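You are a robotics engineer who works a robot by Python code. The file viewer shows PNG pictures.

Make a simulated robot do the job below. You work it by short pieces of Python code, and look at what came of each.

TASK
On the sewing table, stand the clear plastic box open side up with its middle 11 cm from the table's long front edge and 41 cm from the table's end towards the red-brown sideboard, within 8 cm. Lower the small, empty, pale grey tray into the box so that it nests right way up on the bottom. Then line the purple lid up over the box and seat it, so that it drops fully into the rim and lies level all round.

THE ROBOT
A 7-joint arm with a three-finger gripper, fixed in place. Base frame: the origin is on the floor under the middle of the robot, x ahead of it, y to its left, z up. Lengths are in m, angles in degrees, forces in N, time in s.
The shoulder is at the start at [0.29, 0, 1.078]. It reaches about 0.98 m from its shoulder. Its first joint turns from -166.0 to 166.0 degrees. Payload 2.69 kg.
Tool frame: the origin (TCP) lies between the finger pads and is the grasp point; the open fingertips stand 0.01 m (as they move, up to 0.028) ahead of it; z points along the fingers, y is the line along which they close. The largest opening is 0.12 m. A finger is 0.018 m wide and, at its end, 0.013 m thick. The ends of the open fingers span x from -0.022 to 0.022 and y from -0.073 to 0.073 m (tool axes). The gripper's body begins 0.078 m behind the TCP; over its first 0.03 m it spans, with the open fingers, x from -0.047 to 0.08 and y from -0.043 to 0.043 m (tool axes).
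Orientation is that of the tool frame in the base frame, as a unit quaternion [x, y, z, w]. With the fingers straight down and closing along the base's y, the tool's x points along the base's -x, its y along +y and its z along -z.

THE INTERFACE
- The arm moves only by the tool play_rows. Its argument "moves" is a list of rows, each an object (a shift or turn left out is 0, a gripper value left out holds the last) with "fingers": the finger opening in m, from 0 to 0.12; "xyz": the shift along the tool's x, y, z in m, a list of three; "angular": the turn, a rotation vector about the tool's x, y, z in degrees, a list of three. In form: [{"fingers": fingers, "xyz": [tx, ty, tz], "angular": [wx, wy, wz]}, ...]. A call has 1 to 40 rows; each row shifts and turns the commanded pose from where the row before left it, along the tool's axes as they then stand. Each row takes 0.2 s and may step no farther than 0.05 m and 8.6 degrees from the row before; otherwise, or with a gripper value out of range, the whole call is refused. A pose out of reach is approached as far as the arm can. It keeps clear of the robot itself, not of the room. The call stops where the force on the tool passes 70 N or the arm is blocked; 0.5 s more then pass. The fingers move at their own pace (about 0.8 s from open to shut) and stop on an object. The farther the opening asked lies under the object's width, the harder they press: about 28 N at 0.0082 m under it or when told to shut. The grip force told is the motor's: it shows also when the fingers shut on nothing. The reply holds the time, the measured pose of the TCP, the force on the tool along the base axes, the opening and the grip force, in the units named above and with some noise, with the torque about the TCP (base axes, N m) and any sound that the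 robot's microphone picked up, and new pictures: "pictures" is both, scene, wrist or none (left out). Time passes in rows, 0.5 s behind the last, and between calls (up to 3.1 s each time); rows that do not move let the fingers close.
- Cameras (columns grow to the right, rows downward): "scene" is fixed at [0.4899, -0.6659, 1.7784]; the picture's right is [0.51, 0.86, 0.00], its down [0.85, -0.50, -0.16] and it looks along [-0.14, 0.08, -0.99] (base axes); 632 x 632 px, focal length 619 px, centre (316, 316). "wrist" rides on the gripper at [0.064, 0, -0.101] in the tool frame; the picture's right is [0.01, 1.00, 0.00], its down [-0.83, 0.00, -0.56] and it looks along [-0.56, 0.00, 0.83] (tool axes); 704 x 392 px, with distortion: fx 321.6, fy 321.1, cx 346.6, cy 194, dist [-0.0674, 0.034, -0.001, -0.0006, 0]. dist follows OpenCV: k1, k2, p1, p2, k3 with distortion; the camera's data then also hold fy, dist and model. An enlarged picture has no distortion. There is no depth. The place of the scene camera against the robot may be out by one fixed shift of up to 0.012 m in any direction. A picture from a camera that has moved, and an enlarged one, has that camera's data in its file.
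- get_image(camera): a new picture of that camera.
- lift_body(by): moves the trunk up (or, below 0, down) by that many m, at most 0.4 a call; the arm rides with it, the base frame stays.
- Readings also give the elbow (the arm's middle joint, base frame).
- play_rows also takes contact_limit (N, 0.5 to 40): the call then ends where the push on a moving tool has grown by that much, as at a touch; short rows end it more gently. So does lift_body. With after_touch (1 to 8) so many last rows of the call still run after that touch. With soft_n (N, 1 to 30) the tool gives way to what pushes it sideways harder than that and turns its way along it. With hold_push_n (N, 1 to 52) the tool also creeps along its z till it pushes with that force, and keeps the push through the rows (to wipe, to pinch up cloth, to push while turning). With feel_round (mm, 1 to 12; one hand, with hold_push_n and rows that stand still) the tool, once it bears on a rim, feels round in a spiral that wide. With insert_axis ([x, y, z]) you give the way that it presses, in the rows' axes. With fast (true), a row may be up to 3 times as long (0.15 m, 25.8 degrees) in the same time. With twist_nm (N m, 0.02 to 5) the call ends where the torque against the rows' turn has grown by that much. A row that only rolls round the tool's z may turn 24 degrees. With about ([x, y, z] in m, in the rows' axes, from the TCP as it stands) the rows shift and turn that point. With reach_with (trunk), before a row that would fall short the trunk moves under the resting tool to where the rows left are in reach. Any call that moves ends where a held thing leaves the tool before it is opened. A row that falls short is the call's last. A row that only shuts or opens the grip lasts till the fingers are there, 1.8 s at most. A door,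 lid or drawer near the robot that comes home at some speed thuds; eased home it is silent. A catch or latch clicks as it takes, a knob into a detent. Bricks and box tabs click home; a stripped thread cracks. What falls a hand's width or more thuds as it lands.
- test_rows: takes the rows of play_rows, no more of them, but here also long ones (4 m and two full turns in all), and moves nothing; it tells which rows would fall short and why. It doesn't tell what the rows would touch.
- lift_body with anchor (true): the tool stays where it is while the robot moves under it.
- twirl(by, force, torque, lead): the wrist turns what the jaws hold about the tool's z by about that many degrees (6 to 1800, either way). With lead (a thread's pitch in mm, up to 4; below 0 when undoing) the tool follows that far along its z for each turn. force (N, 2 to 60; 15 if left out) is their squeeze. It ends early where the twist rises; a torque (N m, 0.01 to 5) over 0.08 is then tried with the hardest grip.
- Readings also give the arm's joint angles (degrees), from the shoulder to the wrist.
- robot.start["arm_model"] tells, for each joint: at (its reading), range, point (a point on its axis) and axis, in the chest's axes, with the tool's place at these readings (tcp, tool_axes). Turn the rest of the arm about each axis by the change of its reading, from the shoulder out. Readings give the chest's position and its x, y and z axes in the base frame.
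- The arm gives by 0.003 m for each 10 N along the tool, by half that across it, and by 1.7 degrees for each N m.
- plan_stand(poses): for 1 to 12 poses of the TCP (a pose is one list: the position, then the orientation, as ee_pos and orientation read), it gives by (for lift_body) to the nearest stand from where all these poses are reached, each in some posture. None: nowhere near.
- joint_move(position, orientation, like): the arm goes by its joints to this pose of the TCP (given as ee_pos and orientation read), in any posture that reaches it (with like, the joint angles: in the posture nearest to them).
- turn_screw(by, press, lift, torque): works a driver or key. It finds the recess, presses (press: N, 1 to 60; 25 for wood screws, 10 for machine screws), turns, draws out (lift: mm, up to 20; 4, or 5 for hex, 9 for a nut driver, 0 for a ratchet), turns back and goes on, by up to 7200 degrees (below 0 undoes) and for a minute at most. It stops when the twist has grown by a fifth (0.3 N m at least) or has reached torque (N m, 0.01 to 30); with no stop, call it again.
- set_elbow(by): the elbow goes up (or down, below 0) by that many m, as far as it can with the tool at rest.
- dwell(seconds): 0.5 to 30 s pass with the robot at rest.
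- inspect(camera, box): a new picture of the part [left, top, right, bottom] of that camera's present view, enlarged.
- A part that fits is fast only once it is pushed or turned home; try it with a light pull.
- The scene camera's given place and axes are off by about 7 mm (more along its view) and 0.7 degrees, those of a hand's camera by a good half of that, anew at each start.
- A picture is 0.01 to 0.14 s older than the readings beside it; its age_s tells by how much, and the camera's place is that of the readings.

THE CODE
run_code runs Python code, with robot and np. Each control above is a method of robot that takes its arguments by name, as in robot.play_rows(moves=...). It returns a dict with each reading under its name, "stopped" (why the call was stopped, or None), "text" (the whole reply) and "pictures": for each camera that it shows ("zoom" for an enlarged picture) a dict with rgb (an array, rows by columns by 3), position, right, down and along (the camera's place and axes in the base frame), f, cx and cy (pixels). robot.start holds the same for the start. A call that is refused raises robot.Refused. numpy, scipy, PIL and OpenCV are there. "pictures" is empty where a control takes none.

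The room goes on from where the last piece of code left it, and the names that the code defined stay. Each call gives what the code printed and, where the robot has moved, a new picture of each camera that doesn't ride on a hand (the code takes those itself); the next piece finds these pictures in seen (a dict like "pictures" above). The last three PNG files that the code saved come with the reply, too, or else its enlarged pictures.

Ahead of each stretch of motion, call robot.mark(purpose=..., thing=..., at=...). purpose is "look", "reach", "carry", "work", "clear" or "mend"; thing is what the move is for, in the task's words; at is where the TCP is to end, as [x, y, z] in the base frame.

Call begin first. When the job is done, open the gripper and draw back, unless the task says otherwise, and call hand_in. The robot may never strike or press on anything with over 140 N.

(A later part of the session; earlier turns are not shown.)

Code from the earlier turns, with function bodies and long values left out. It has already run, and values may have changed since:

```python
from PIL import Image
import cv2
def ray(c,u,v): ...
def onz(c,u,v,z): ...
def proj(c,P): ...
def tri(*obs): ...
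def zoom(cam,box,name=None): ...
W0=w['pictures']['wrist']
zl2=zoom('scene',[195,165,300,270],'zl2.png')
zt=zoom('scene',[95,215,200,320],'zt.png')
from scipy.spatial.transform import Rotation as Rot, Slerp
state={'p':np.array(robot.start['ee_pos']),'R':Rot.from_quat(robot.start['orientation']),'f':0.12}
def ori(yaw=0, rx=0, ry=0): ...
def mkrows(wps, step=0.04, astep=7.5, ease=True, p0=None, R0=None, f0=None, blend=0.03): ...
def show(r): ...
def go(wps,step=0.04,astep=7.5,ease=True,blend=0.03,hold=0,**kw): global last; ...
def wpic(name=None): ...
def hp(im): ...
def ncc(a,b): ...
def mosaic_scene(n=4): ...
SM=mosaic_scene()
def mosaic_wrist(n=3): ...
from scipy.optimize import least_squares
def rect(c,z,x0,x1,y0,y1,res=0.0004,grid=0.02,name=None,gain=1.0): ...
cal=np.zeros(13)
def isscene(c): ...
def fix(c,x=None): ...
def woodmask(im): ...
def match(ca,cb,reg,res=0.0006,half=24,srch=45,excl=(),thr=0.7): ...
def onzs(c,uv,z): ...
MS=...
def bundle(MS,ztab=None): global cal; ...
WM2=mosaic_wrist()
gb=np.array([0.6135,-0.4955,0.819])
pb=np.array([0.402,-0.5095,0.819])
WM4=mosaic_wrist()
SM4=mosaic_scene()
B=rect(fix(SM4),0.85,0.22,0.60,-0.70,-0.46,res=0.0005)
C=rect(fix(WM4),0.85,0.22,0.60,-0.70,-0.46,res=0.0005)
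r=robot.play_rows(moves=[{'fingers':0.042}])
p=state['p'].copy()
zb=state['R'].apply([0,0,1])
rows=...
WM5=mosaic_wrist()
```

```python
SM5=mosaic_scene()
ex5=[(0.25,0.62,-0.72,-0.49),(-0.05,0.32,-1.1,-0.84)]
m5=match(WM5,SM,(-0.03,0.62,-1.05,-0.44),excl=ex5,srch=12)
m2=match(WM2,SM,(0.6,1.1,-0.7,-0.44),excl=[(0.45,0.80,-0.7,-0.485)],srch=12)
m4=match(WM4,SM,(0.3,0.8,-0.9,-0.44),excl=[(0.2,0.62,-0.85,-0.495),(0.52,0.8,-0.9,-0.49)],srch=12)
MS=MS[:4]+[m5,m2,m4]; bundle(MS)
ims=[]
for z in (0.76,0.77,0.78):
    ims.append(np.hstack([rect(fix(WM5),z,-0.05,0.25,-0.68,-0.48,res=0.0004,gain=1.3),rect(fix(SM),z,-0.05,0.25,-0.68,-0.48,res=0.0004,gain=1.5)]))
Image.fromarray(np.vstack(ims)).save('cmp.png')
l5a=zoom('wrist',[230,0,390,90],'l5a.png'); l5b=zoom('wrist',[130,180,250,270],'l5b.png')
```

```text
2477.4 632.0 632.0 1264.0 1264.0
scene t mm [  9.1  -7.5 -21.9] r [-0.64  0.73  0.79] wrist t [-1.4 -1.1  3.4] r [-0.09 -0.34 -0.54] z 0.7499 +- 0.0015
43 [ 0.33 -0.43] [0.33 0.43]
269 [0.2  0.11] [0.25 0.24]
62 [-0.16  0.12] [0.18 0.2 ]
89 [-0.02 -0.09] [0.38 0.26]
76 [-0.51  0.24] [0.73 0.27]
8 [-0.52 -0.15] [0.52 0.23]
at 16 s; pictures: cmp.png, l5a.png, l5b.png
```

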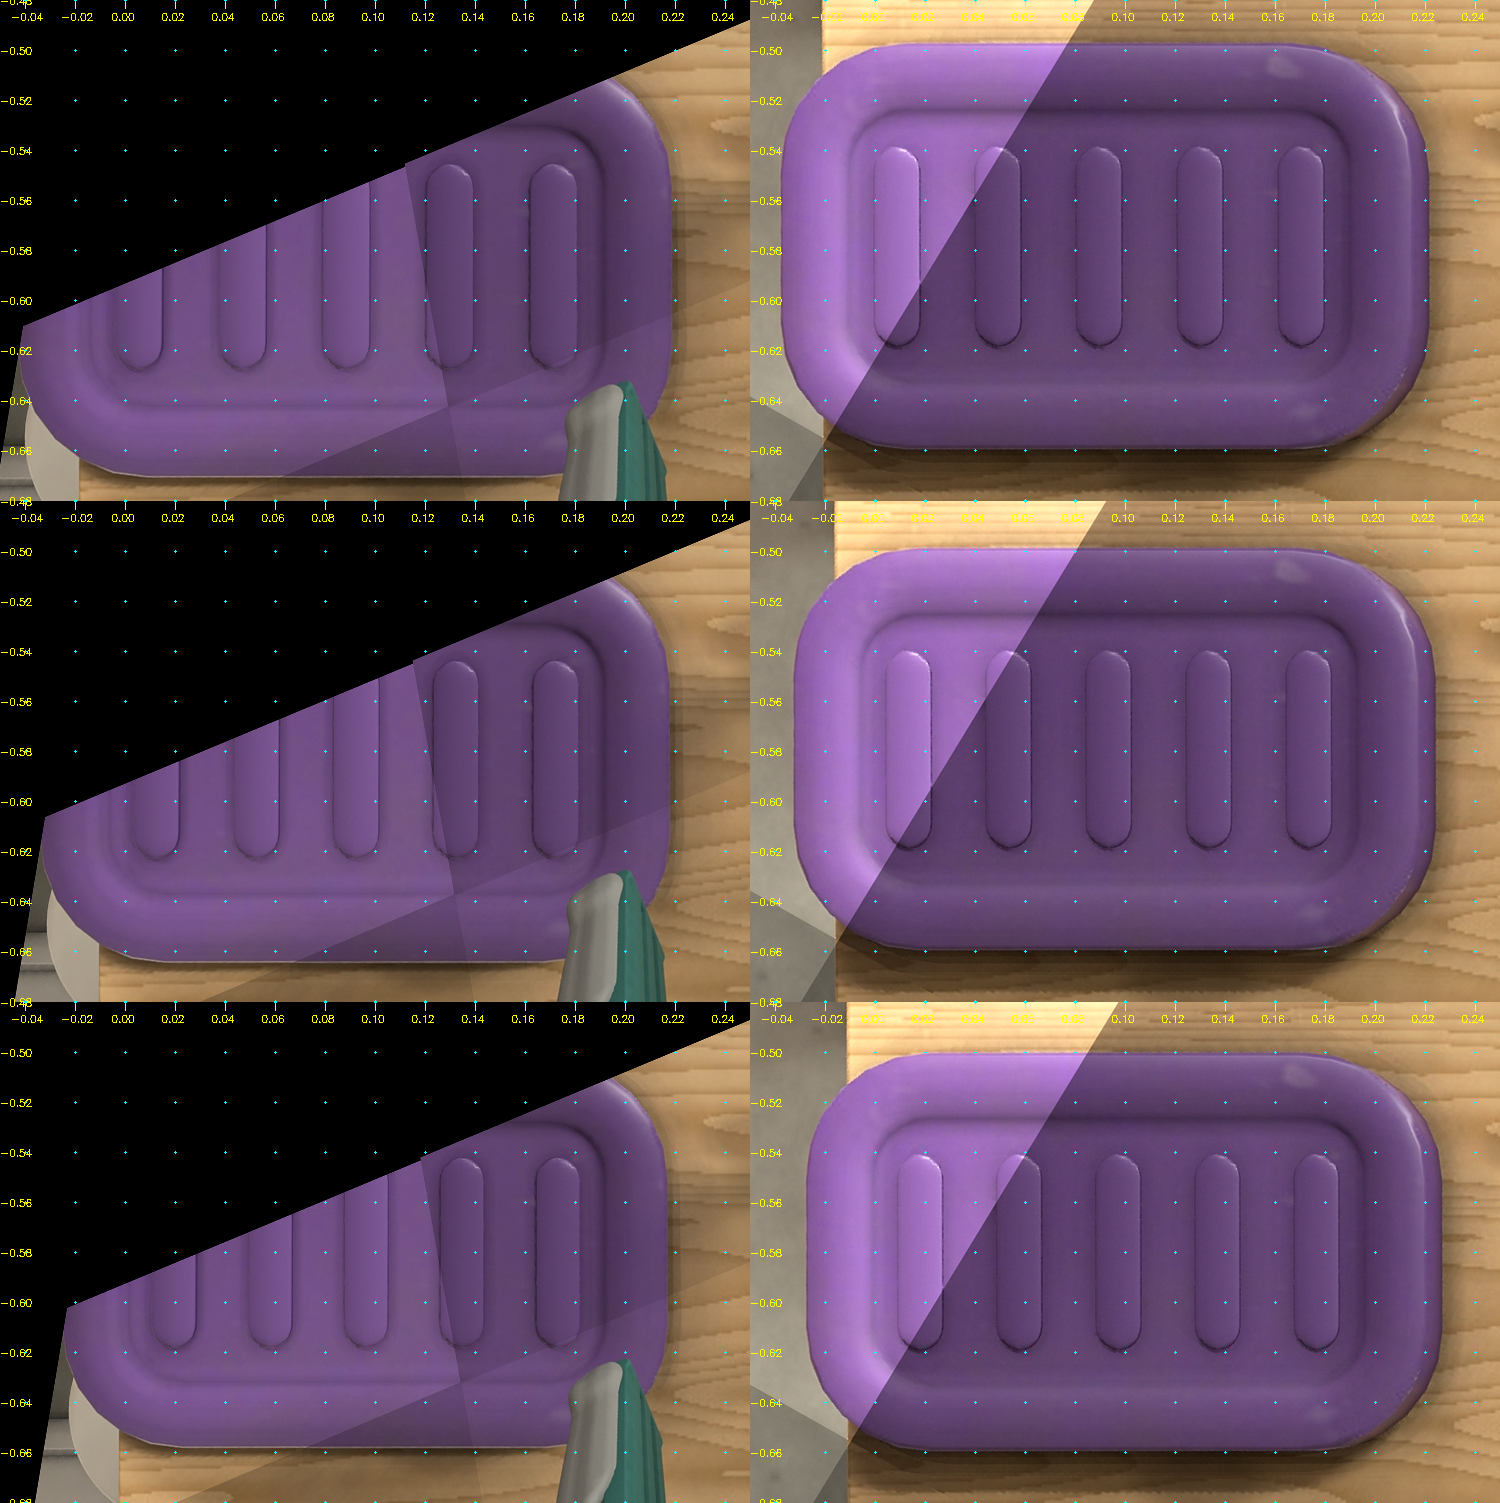

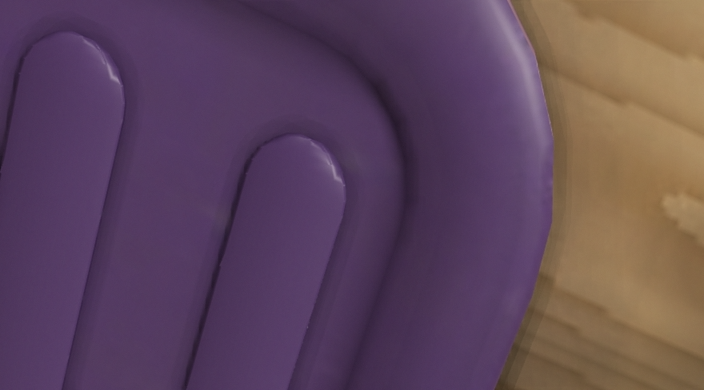

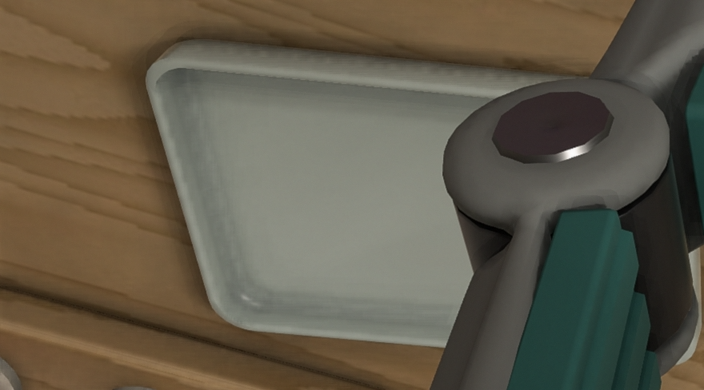

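```python
def enh(z,name,lo=1,hi=99):
    im=z['rgb'].astype(float);g=im.mean(2);pm=(im[...,2]>im[...,1]*1.25)
    a,b=np.percentile(g[pm],[0.2,99.8]);o=np.clip((g-a)/(b-a),0,1)*255
    o=np.dstack([o]*3);o[~pm]=im[~pm]
    o=cv2.resize(o.astype(np.uint8),None,fx=1.6,fy=1.6,interpolation=cv2.INTER_CUBIC)
    Image.fromarray(o).save(name)
l5c=zoom('wrist',[0,0,150,100]);enh(l5c,'a.png')
l5d=zoom('wrist',[210,70,350,160]);enh(l5d,'b.png')
enh(zl2,'c.png')
```

```text
at 16 s; pictures: a.png, b.png, c.png
```

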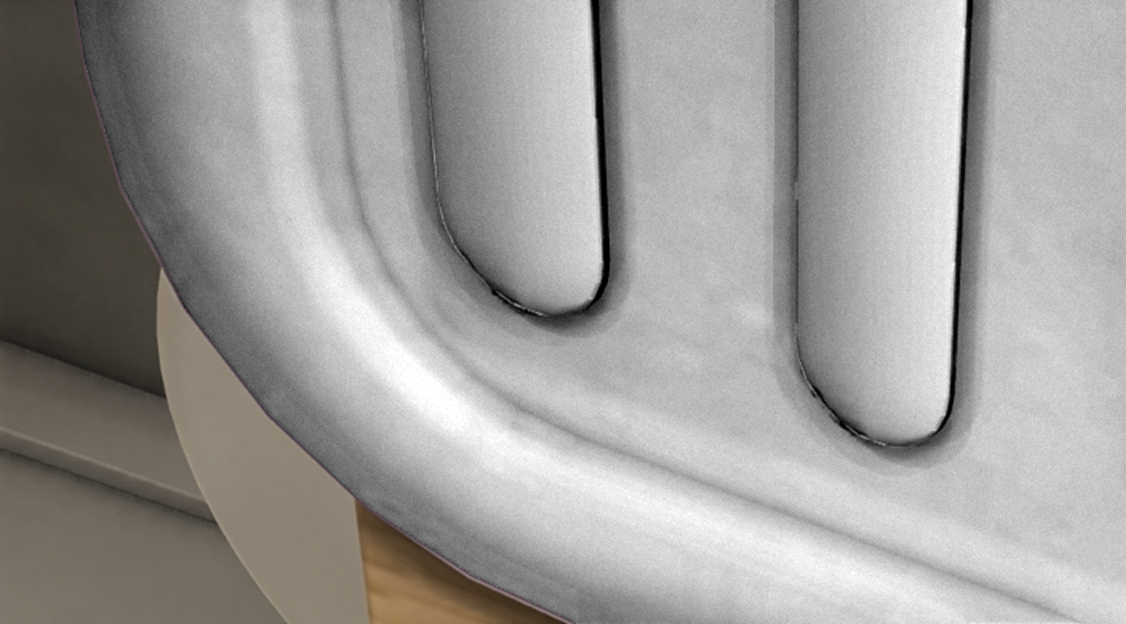

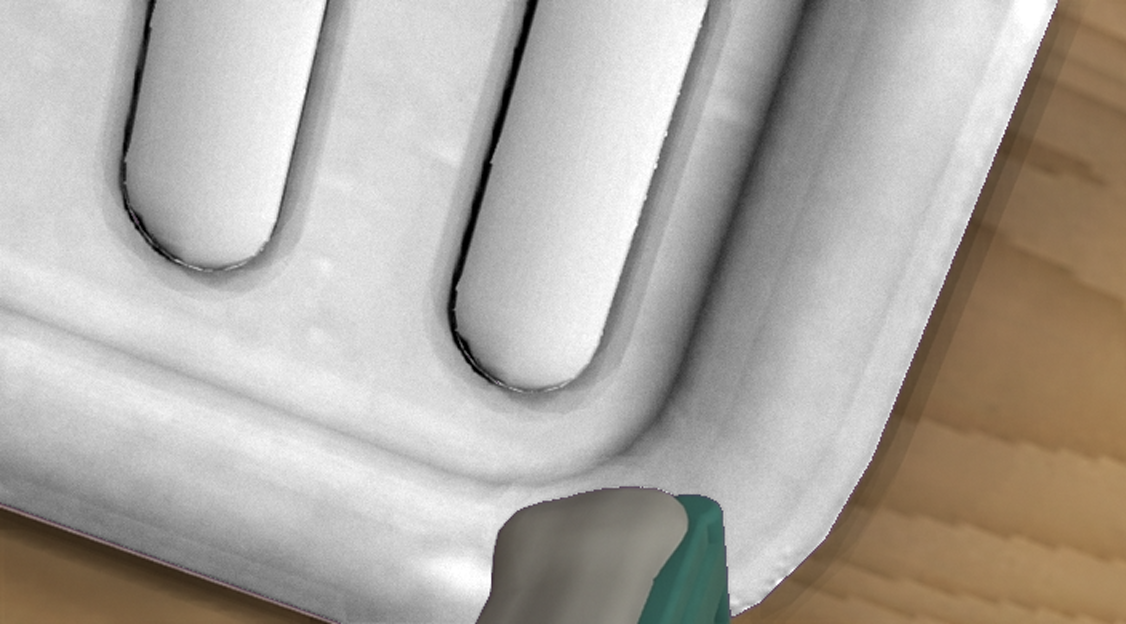

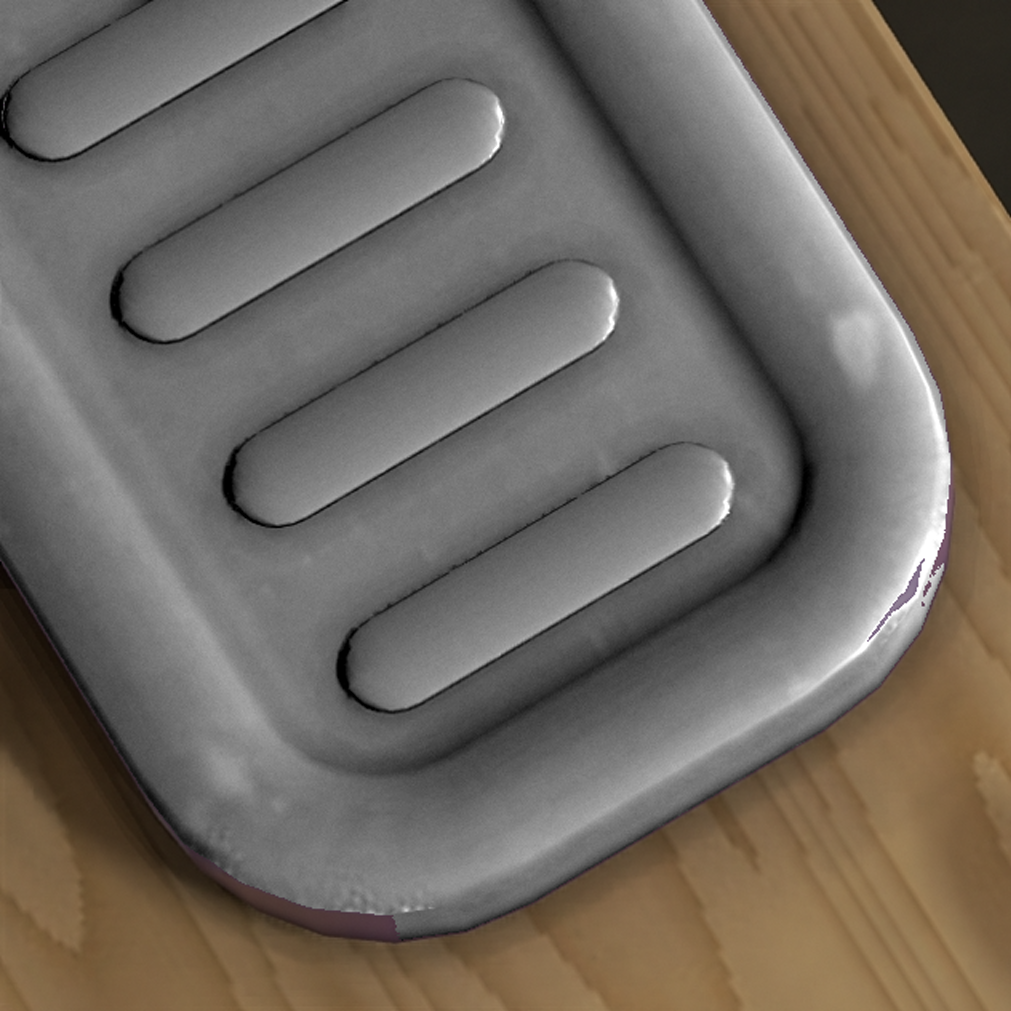

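```python
ims=[]
for z in (0.762,0.767,0.772):
    ims.append(np.hstack([rect(fix(l5b),z,0.055,0.225,-0.835,-0.70,res=0.00028,grid=0.01,gain=1.3),rect(fix(zt),z,0.055,0.225,-0.835,-0.70,res=0.00028,grid=0.01,gain=1.2)]))
Image.fromarray(np.vstack(ims)).save('cmp.png')
rect(fix(SM5),0.821,0.22,0.54,-0.68,-0.47,res=0.0003,grid=0.01,name='r1.png',gain=1.2);
```

```text
at 16 s; pictures: cmp.png, r1.png
```

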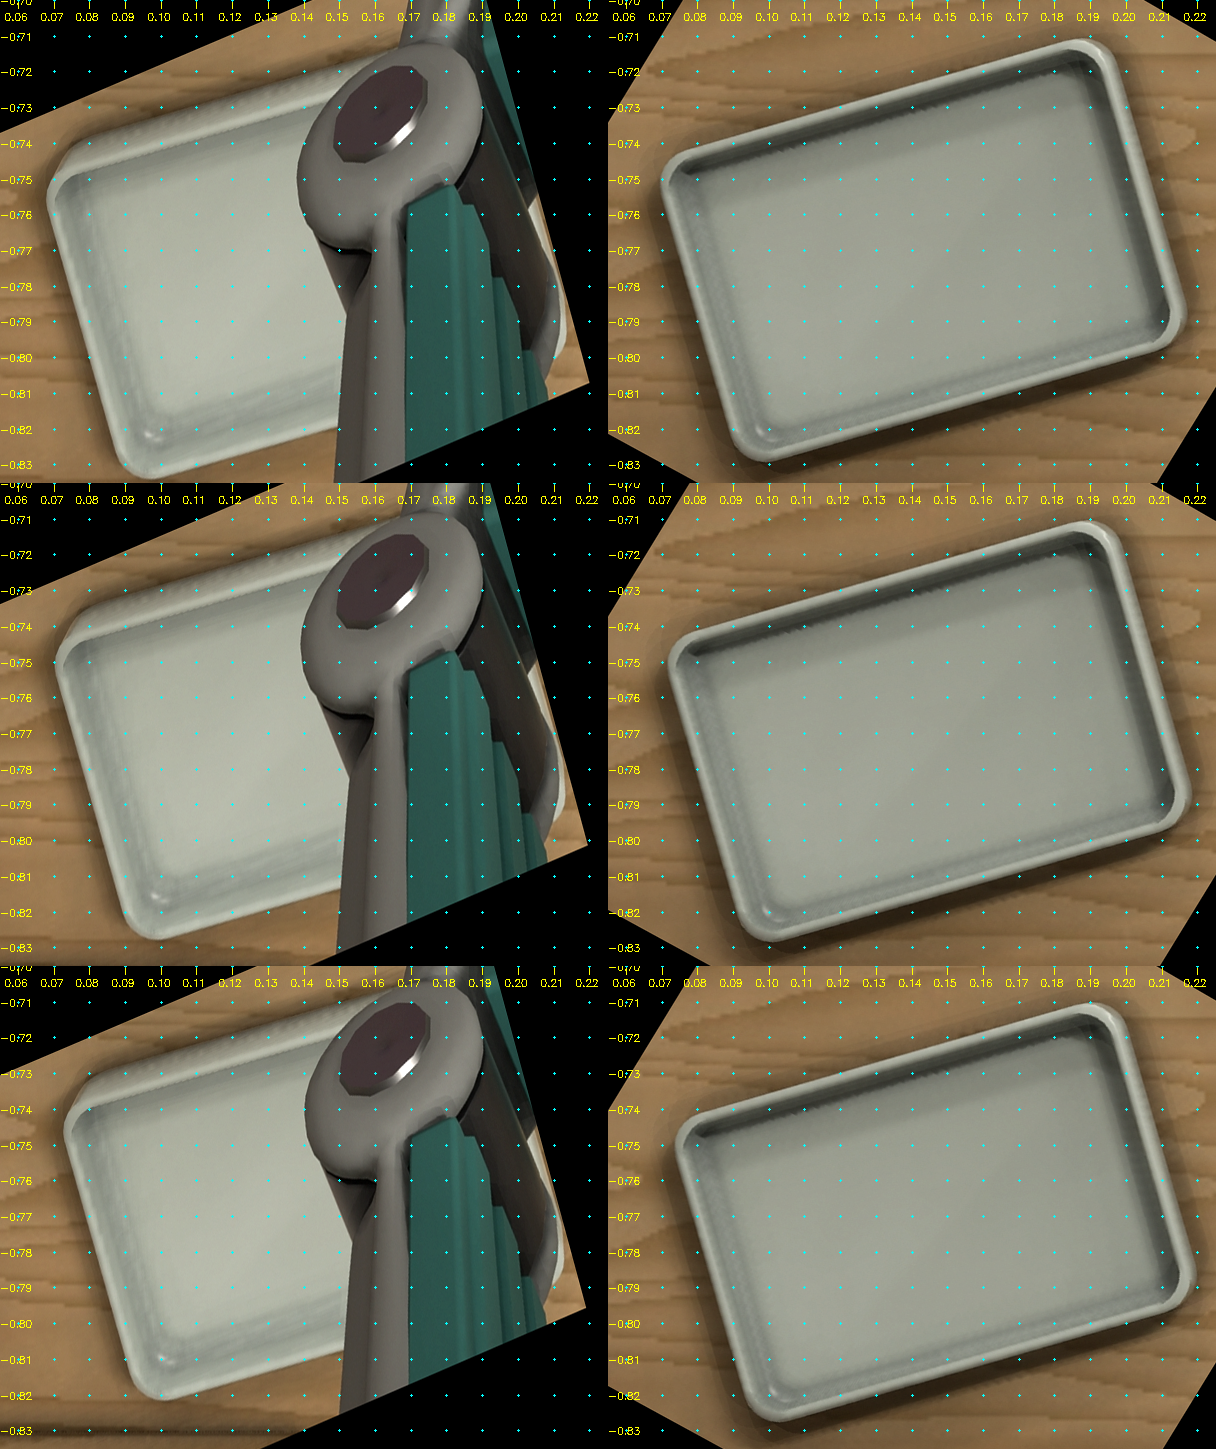

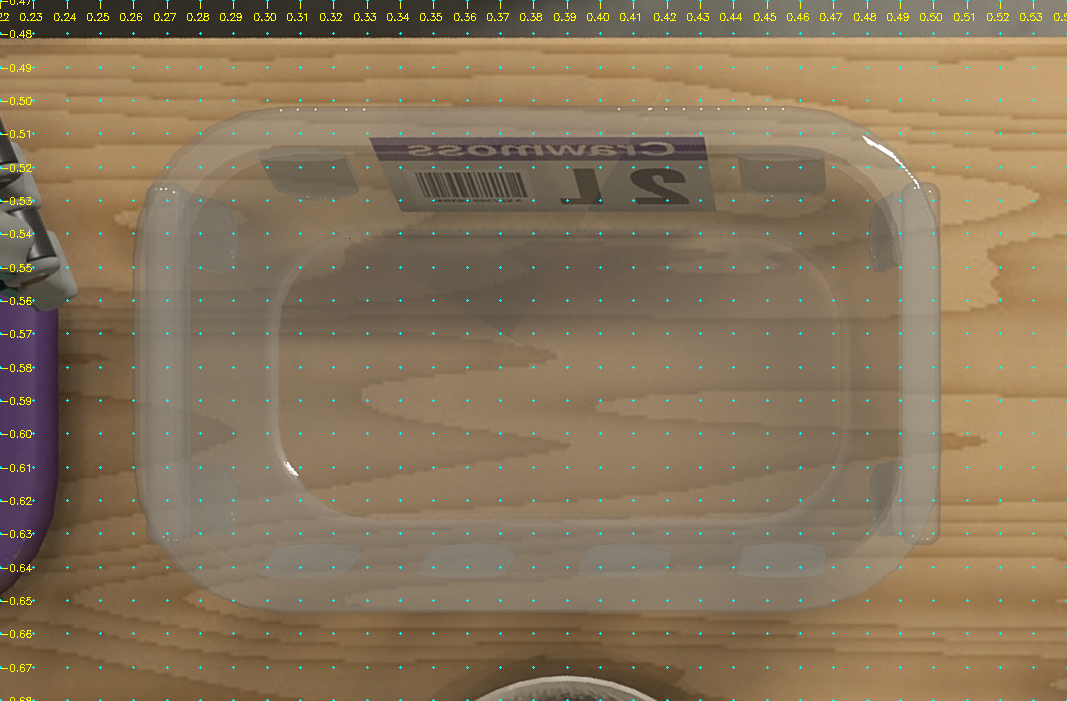

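```python
Rt=ori(-73.8)*Rot.from_euler('x',-10,degrees=True); zt_=Rt.apply([0,0,1]); u_t=np.array([np.cos(np.radians(16.2)),np.sin(np.radians(16.2)),0])
wall=np.array([0.1442,-0.769,0.763])-0.0630*u_t
gt=wall-zt_*0.0200
print(gt,zt_)
robot.mark(purpose='reach',thing='pale grey tray',at=gt.round(4).tolist())
go([(gt-0.10*zt_+[0.015,0.025,0],Rt,0.036),(gt-0.045*zt_,Rt,0.034)],step=0.04)
WM6=mosaic_wrist(); Image.fromarray(WM6['rgb']).save('wm6.png')
SM6=mosaic_scene()
Image.fromarray(np.hstack([rect(fix(WM6),0.767,0.055,0.225,-0.835,-0.70,res=0.00028,grid=0.01,gain=1.3),rect(fix(SM6),0.767,0.055,0.225,-0.835,-0.70,res=0.00028,grid=0.01,gain=1.2)])).save('cmp.png')
```

```text
[ 0.08036643 -0.78754537  0.78269616] [ 0.16675325  0.0484463  -0.98480775]
{'stopped': None, 'clock': 18.2, 'ee_pos': [0.1184, -0.7074, 0.8961], 'orientation': [0.589, 0.806, 0.047, 0.034], 'ft_force': [0.0, -0.2, 0.7], 'moment': [0.02, -0.02, -0.01], 'finger_gap': 0.0383, 'gripper_force': 0.1, 'joint angles': [103.7, 79.3, -15.7, 14.5, 21.1, 90.6, -35.5]}
['out of reach, approached as far as the arm can: row 6 (row 6: the arm is stretched; short by 0.013 m and 1.0 degrees)', "joints allow a turn about the tool's z of: [210.0, -130.0]"]
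err mm [45.5 82.3 69.1] deg [-0.95  3.21  1.49] rows 10
2477.4 632.0 632.0 1264.0 1264.0
at 18 s; pictures: scene, wm6.png, cmp.png
```

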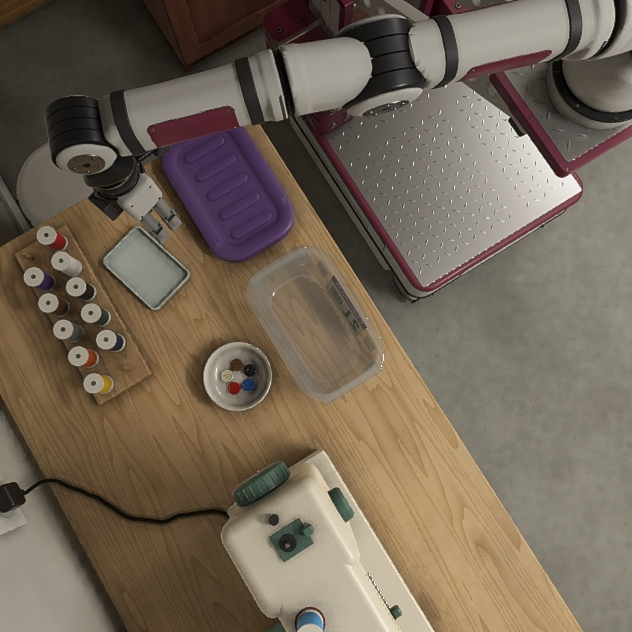

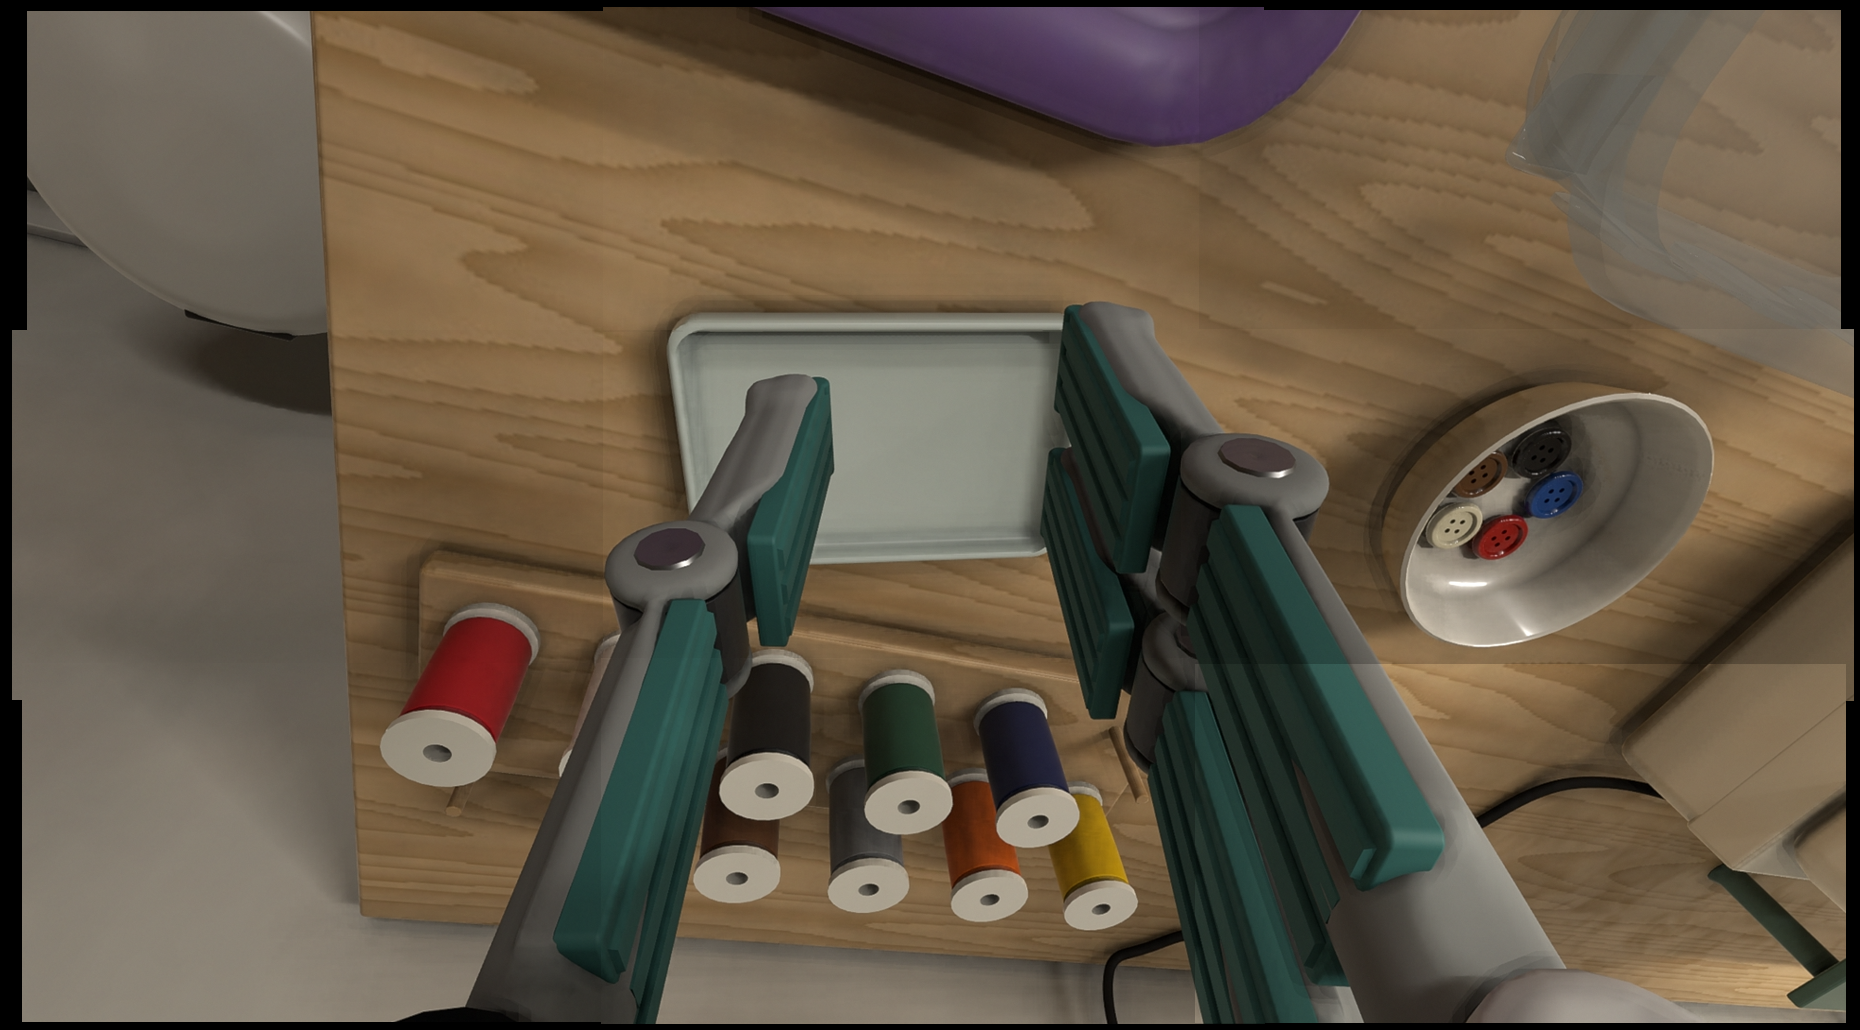

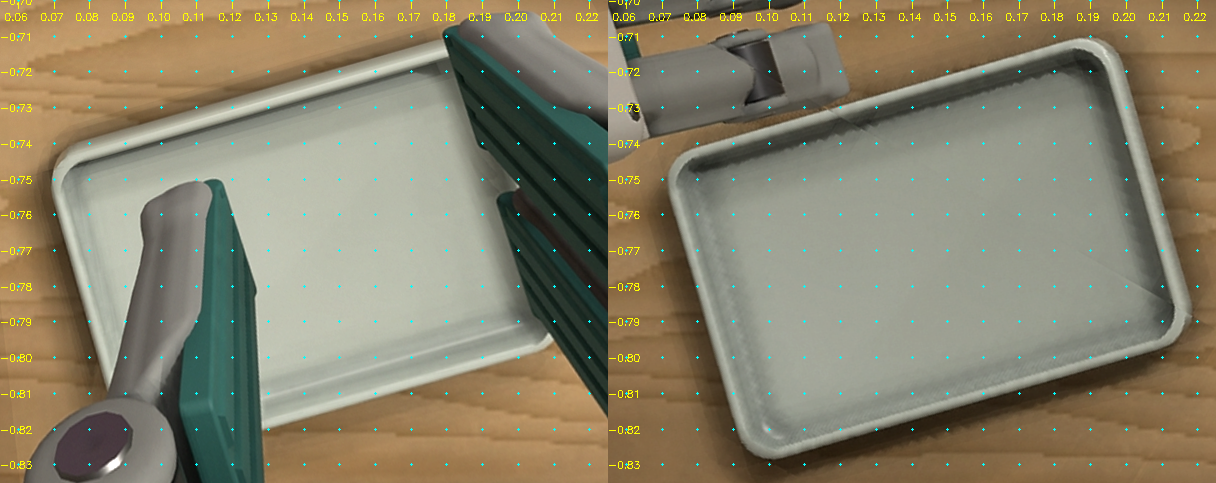

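```python
print(last['text'])
def sync():
    state['p']=np.array(last['ee_pos']);state['R']=Rot.from_quat(last['orientation'])
sync()
def go(wps,step=0.04,astep=7.5,ease=True,blend=0.03,hold=0,check=True,**kw):
    global last
    rows,(p,R,f)=mkrows(wps,step,astep,ease,blend=blend)
    if check:
        t=robot.test_rows(moves=rows)['text']
        if 'every row is in reach' not in t: raise RuntimeError(t)
    rows+= [{'fingers':float(f)}]*hold
    r=robot.play_rows(moves=rows,**kw); last=r
    state['f']=f
    if r['stopped'] or 'out of reach' in r['text']: sync()
    else: state['p']=p;state['R']=R
    show(r); print('err mm',((np.array(r['ee_pos'])-p)*1000).round(1),'deg',(Rot.from_quat(r['orientation'])*R.inv()).as_rotvec(degrees=True).round(2),'rows',len(rows))
    return r
sh=np.array([0.29,0,1.078])
print('now',np.linalg.norm(state['p']-0.2354*state['R'].apply([0,0,1])-sh))
m6=match(WM6,SM,(-0.03,0.5,-1.0,-0.6),excl=ex5,srch=12);MS.append(m6);bundle(MS)
for lean in (0,5,8,10,12):
    Rt=ori(-73.8)*Rot.from_euler('x',10,degrees=True)*Rot.from_euler('y',-lean,degrees=True); zt_=Rt.apply([0,0,1])
    gt=np.array([0.1435,-0.769,0.763])+0.0630*u_t-zt_*0.021
    rows,_=mkrows([(gt-0.06*zt_,Rt,0.035),(gt,None,None)])
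    print(lean,zt_.round(3),np.linalg.norm(gt-0.2354*zt_-sh).round(3),robot.test_rows(moves=rows)['text'])
```

```text
clock: 18.2
ee_pos: [0.1184, -0.7074, 0.8961]
orientation: [0.589, 0.806, 0.047, 0.034]
ft_force: [0.0, -0.2, 0.7]
moment: [0.02, -0.02, -0.01]
finger_gap: 0.0383
gripper_force: 0.1
joint angles: [103.7, 79.3, -15.7, 14.5, 21.1, 90.6, -35.5]
elbow: [0.188, -0.3793, 1.1166]
out of reach, approached as far as the arm can: row 6 (row 6: the arm is stretched; short by 0.013 m and 1.0 degrees)
joints allow a turn about the tool's z of: [210.0, -130.0]
trunk travel left (down, up): [-0.375, 0.211]
chest position: [0.2895, -0.0017, 1.0776]
chest axes: [[1.0, 0.0001, -0.0004], [-0.0001, 1.0, 0.0013], [0.0004, -0.0013, 1.0]]
now 0.744376334191784
scene t mm [  7.9 -10.1 -22.2] r [-0.7   0.68  0.77] wrist t [-2.6 -2.8  1.5] r [-0.09 -0.33 -0.58] z 0.7508 +- 0.0011
43 [ 0.33 -0.46] [0.33 0.46]
269 [0.17 0.11] [0.21 0.24]
62 [-0.15  0.15] [0.16 0.18]
89 [-0.04 -0.06] [0.36 0.26]
76 [-0.5   0.25] [0.72 0.28]
8 [-0.44 -0.03] [0.44 0.17]
73 [0.08 0.06] [0.17 0.22]
0 [-0.167 -0.048 -0.985] 0.743 every row is in reach
5 [-0.142 -0.132 -0.981] 0.722 every row is in reach
8 [-0.126 -0.182 -0.975] 0.71 every row is in reach
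10 [-0.116 -0.214 -0.97 ] 0.702 every row is in reach
12 [-0.105 -0.247 -0.963] 0.694 every row is in reach
at 18 s; pictures: scene
```

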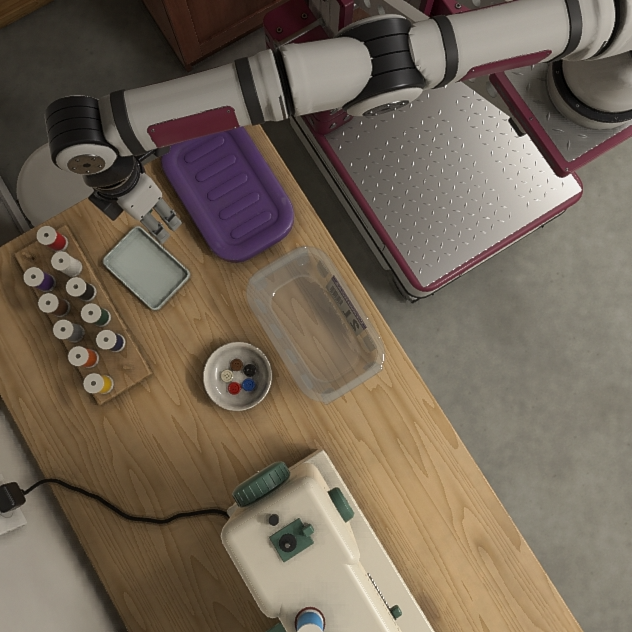

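```python
Rt=ori(-73.8)*Rot.from_euler('x',10,degrees=True)*Rot.from_euler('y',-5,degrees=True); zt_=Rt.apply([0,0,1])
gt=np.array([0.1425,-0.7695,0.763])+0.0630*u_t-zt_*0.021
robot.mark(purpose='reach',thing='pale grey tray',at=gt.round(4).tolist())
go([(gt-0.075*zt_+[-0.012,0.004,0],Rt,0.035),(gt-0.04*zt_,Rt,0.034)],step=0.03)
WM7=mosaic_wrist(); Image.fromarray(WM7['rgb']).save('wm7.png')
SM7=mosaic_scene()
Image.fromarray(np.hstack([rect(fix(WM7),0.767,0.055,0.235,-0.835,-0.70,res=0.00028,grid=0.01,gain=1.3),rect(fix(SM7),0.767,0.055,0.235,-0.835,-0.70,res=0.00028,grid=0.01,gain=1.2)])).save('cmp.png')
```

```text
{'stopped': None, 'clock': 19.9, 'ee_pos': [0.214, -0.7431, 0.8227], 'orientation': [0.592, 0.8, -0.092, -0.016], 'ft_force': [-0.9, 0.8, 0.2], 'moment': [-0.04, 0.02, 0.04], 'finger_gap': 0.0341, 'gripper_force': 0.2, 'joint angles': [84.9, 72.0, -24.7, 45.5, 19.1, 57.4, -27.7]}
["joints allow a turn about the tool's z of: [210.0, -160.0]"]
err mm [ 2.4  0.8 -0.1] deg [ 0.26 -0.37  0.37] rows 6
2477.4 632.0 632.0 1264.0 1264.0
at 20 s; pictures: scene, wm7.png, cmp.png
```

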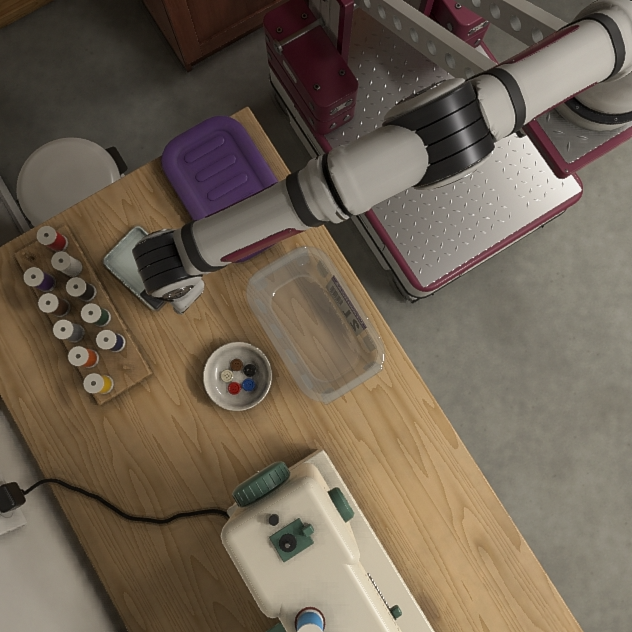

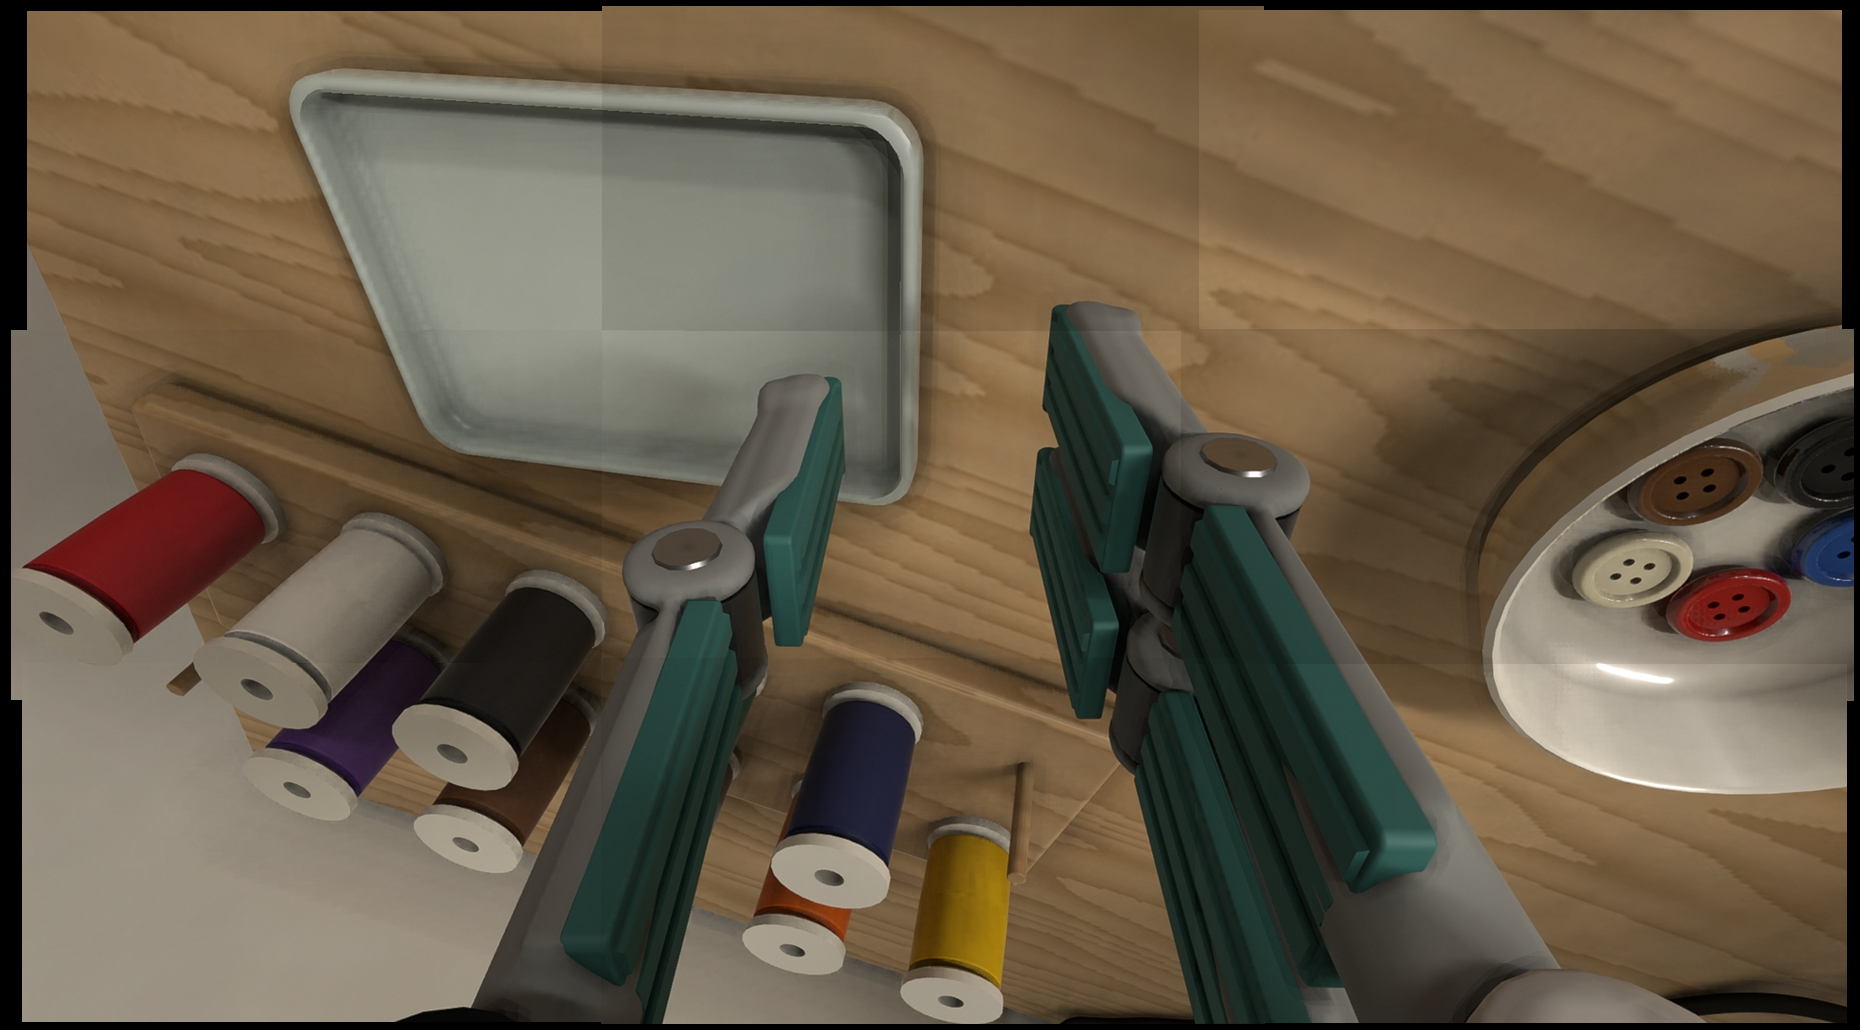

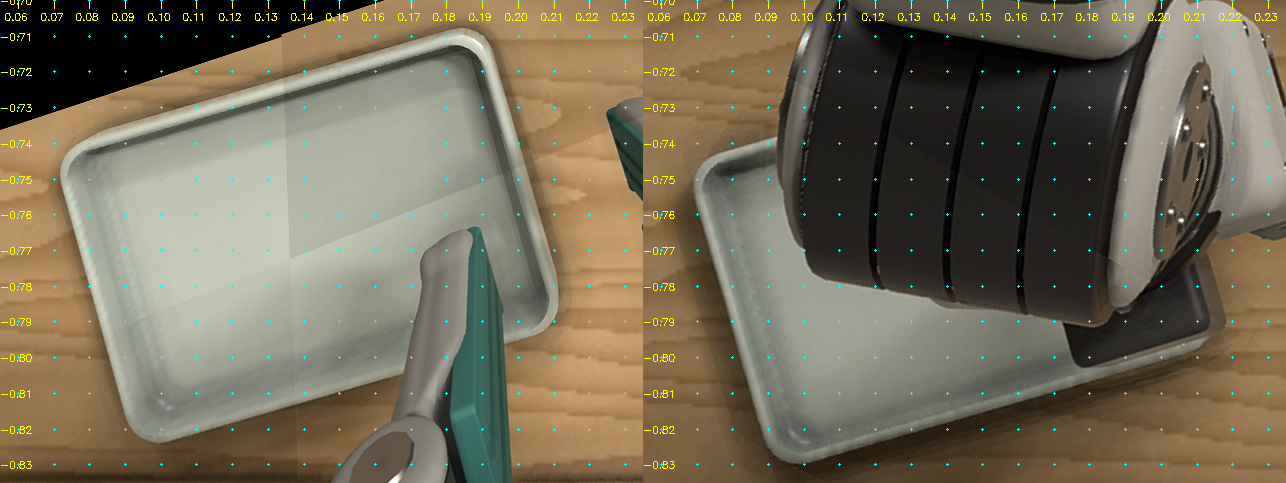

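```python
tool7=(np.array(last['ee_pos']),Rot.from_quat(last['orientation']))
g2=0.0341/2
tipP=np.array([[0.009,-g2,0.028],[-0.009,-g2,0.028],[0.022,g2,0.028],[0.004,g2,0.028],[-0.004,g2,0.028],[-0.022,g2,0.028]])
tipU=np.array([[841,379],[845,472],[1053,307],[1043,407],[1038,450],[1031,533]],float)
# nominal mount from the start reading
Rs0=Rot.from_quat(robot.start['orientation']);ps0=np.array(robot.start['ee_pos'])
camT=dict(position=np.array([0.0644,0,-0.1013]),right=Rs0.inv().apply(W0['right']),down=Rs0.inv().apply(W0['down']),along=Rs0.inv().apply(W0['along']),f=804.,cx=920.,cy=510.)
print([ (Rot.from_quat(q).inv().apply(c['position']-np.array(p))).round(4) for c,p,q in [(W0,ps0,robot.start['orientation']),(WM7,last['ee_pos'],last['orientation'])]],camT)
def bundle(MS,ztab=None):
    global cal
    sig=np.r_[0.007,0.007,0.011,[np.radians(0.5)]*3,0.003,0.003,0.004,[np.radians(0.4)]*3]
    def res(x):
        r=[x[:12]/sig,((proj(fix(camT,x),tipP)-tipU)/4).ravel()]
        if ztab: r.append([(x[12]-ztab)/0.0005])
        for ca,cb,ua,ub in MS:
            if len(ua):
                e=((onzs(fix(ca,x),ua,x[12])-onzs(fix(cb,x),ub,x[12]))[:,:2]/0.0007).ravel()
                r.append(np.sign(e)*np.sqrt(np.log1p(e*e))*min(1,np.sqrt(20/len(ua))))
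        return np.concatenate(r)
    s=least_squares(res,cal,x_scale=0.005);cal=s.x
    print('scene t mm',(cal[:3]*1e3).round(1),'r',np.degrees(cal[3:6]).round(2),'wrist t',(cal[6:9]*1e3).round(1),'r',np.degrees(cal[9:12]).round(2),'z',cal[12].round(4),'+-',np.sqrt(np.linalg.inv(s.jac.T@s.jac)[12,12]).round(4))
    print('tips',(proj(fix(camT),tipP)-tipU).round(1).tolist())
    for ca,cb,ua,ub in MS:
        if len(ua):
            e=(onzs(fix(ca),ua,cal[12])-onzs(fix(cb),ub,cal[12]))[:,:2]*1e3;print(len(ua),np.median(e,0).round(2),np.median(abs(e),0).round(2))
m7=match(WM7,SM,(-0.03,0.5,-1.0,-0.64),excl=ex5,srch=14,half=18,thr=0.6);MS.append(m7);bundle(MS)
ims=[]
for z in (0.764,0.767):
    ims.append(np.hstack([rect(fix(c),z,0.055,0.235,-0.835,-0.70,res=0.00035,grid=0.01,gain=1.3) for c in (WM7,WM6,zt)]))
Image.fromarray(np.vstack(ims)).save('cmp.png')
```

```text
[array([ 0.0645, -0.0002, -0.1015]), array([ 0.0649,  0.0007, -0.1008])] {'position': array([ 0.0644,  0.    , -0.1013]), 'right': array([ 0.005    ,  0.9999966, -0.0027   ]), 'down': array([-0.8323    ,  0.00259139, -0.55430629]), 'along': array([-0.5543    ,  0.00506459,  0.83229154]), 'f': 804.0, 'cx': 920.0, 'cy': 510.0}
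scene t mm [  6.  -12.8 -20.1] r [-0.84  0.76  0.9 ] wrist t [-3.4 -3.9  2.2] r [-0.1  -0.31 -0.44] z 0.7494 +- 0.0005
tips [[0.1, 1.0], [0.6, -0.8], [-3.0, 0.5], [-3.2, 1.7], [-2.3, -0.9], [-3.7, -1.4]]
43 [ 0.46 -0.39] [0.46 0.39]
269 [0.12 0.03] [0.19 0.2 ]
62 [-0.17  0.26] [0.17 0.26]
89 [-0.26 -0.1 ] [0.42 0.26]
76 [-0.28  0.25] [0.74 0.26]
8 [-0.24 -0.62] [0.24 0.62]
73 [ 0.12 -0.23] [0.21 0.24]
107 [-0.6   0.73] [0.62 0.93]
at 20 s; pictures: cmp.png
```

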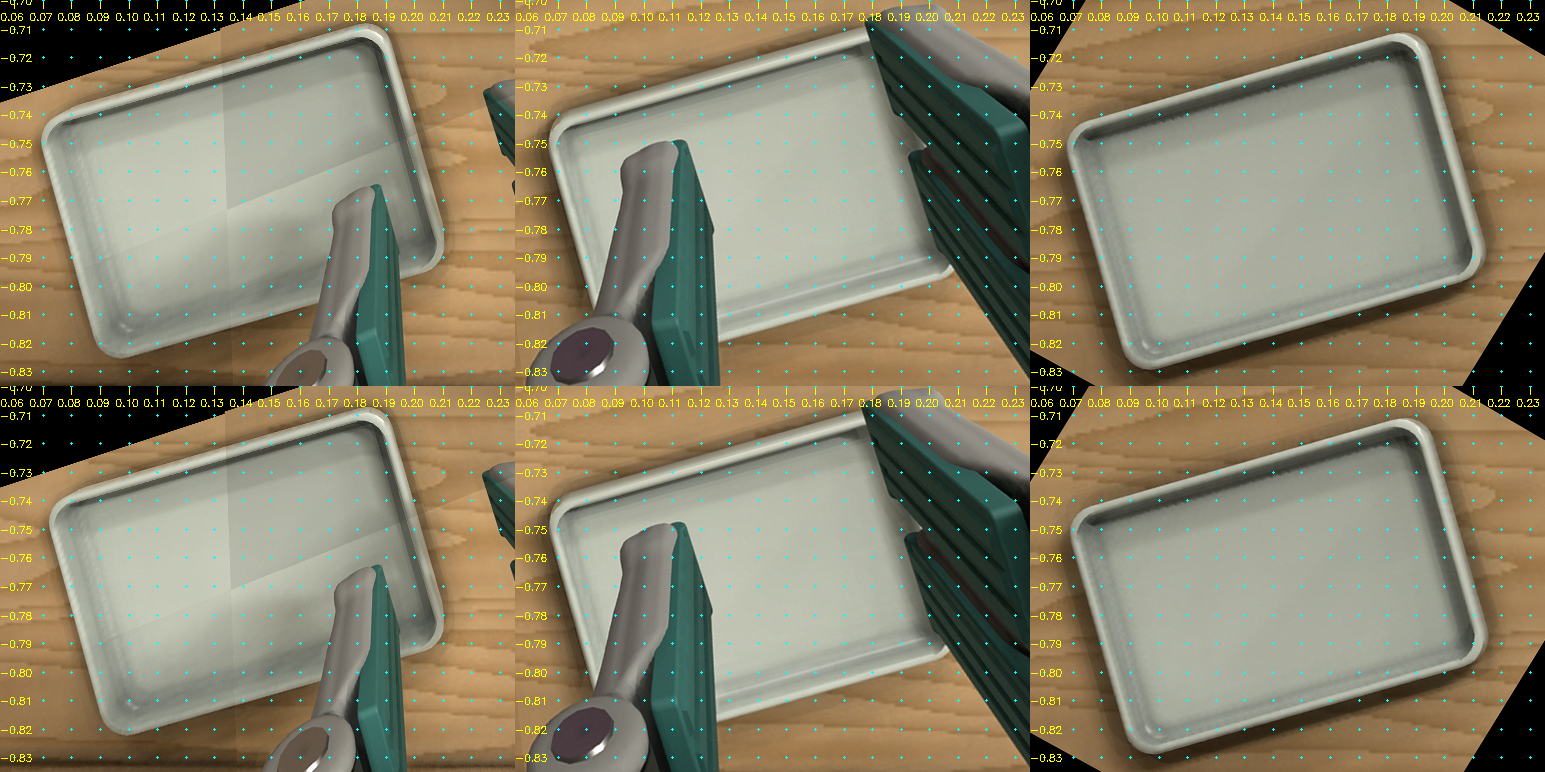

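```python
sync()
gt=np.array([0.1995,-0.7522,0.7555])-0.028*zt_
robot.mark(purpose='reach',thing='pale grey tray',at=gt.round(4).tolist())
go([(gt-0.014*zt_,Rt,0.022),(gt,Rt,0.018)],step=0.008,contact_limit=4)
W8=wpic('w8.png')
if not last['stopped']:
    r=robot.play_rows(moves=[{'fingers':0.0}]);state['f']=0.0;show(r)
    WM8=mosaic_wrist(); Image.fromarray(WM8['rgb']).save('wm8.png')
```

```text
{'stopped': None, 'clock': 22.2, 'ee_pos': [0.2043, -0.7484, 0.7839], 'orientation': [0.596, 0.797, -0.097, -0.018], 'ft_force': [-0.5, 0.5, 0.2], 'moment': [-0.02, 0.03, -0.01], 'finger_gap': 0.0184, 'gripper_force': 0.0, 'joint angles': [86.4, 77.2, -24.6, 40.8, 19.0, 56.5, -26.6]}
["joints allow a turn about the tool's z of: [210.0, -160.0]"]
err mm [0.8 0.1 0.9] deg [-0.1   0.12 -0.22] rows 7
{'stopped': None, 'clock': 22.7, 'ee_pos': [0.2043, -0.7484, 0.7839], 'orientation': [0.597, 0.797, -0.095, -0.014], 'ft_force': [0.0, -0.5, -0.1], 'moment': [0.01, -0.03, 0.0], 'finger_gap': 0.0037, 'gripper_force': 25.2, 'joint angles': [86.5, 77.0, -24.3, 41.1, 19.3, 56.2, -26.8]}
['mean force: [-0.09, 0.1, -0.12]', "joints allow a turn about the tool's z of: [210.0, -160.0]"]
at 23 s; pictures: scene, w8.png, wm8.png
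```

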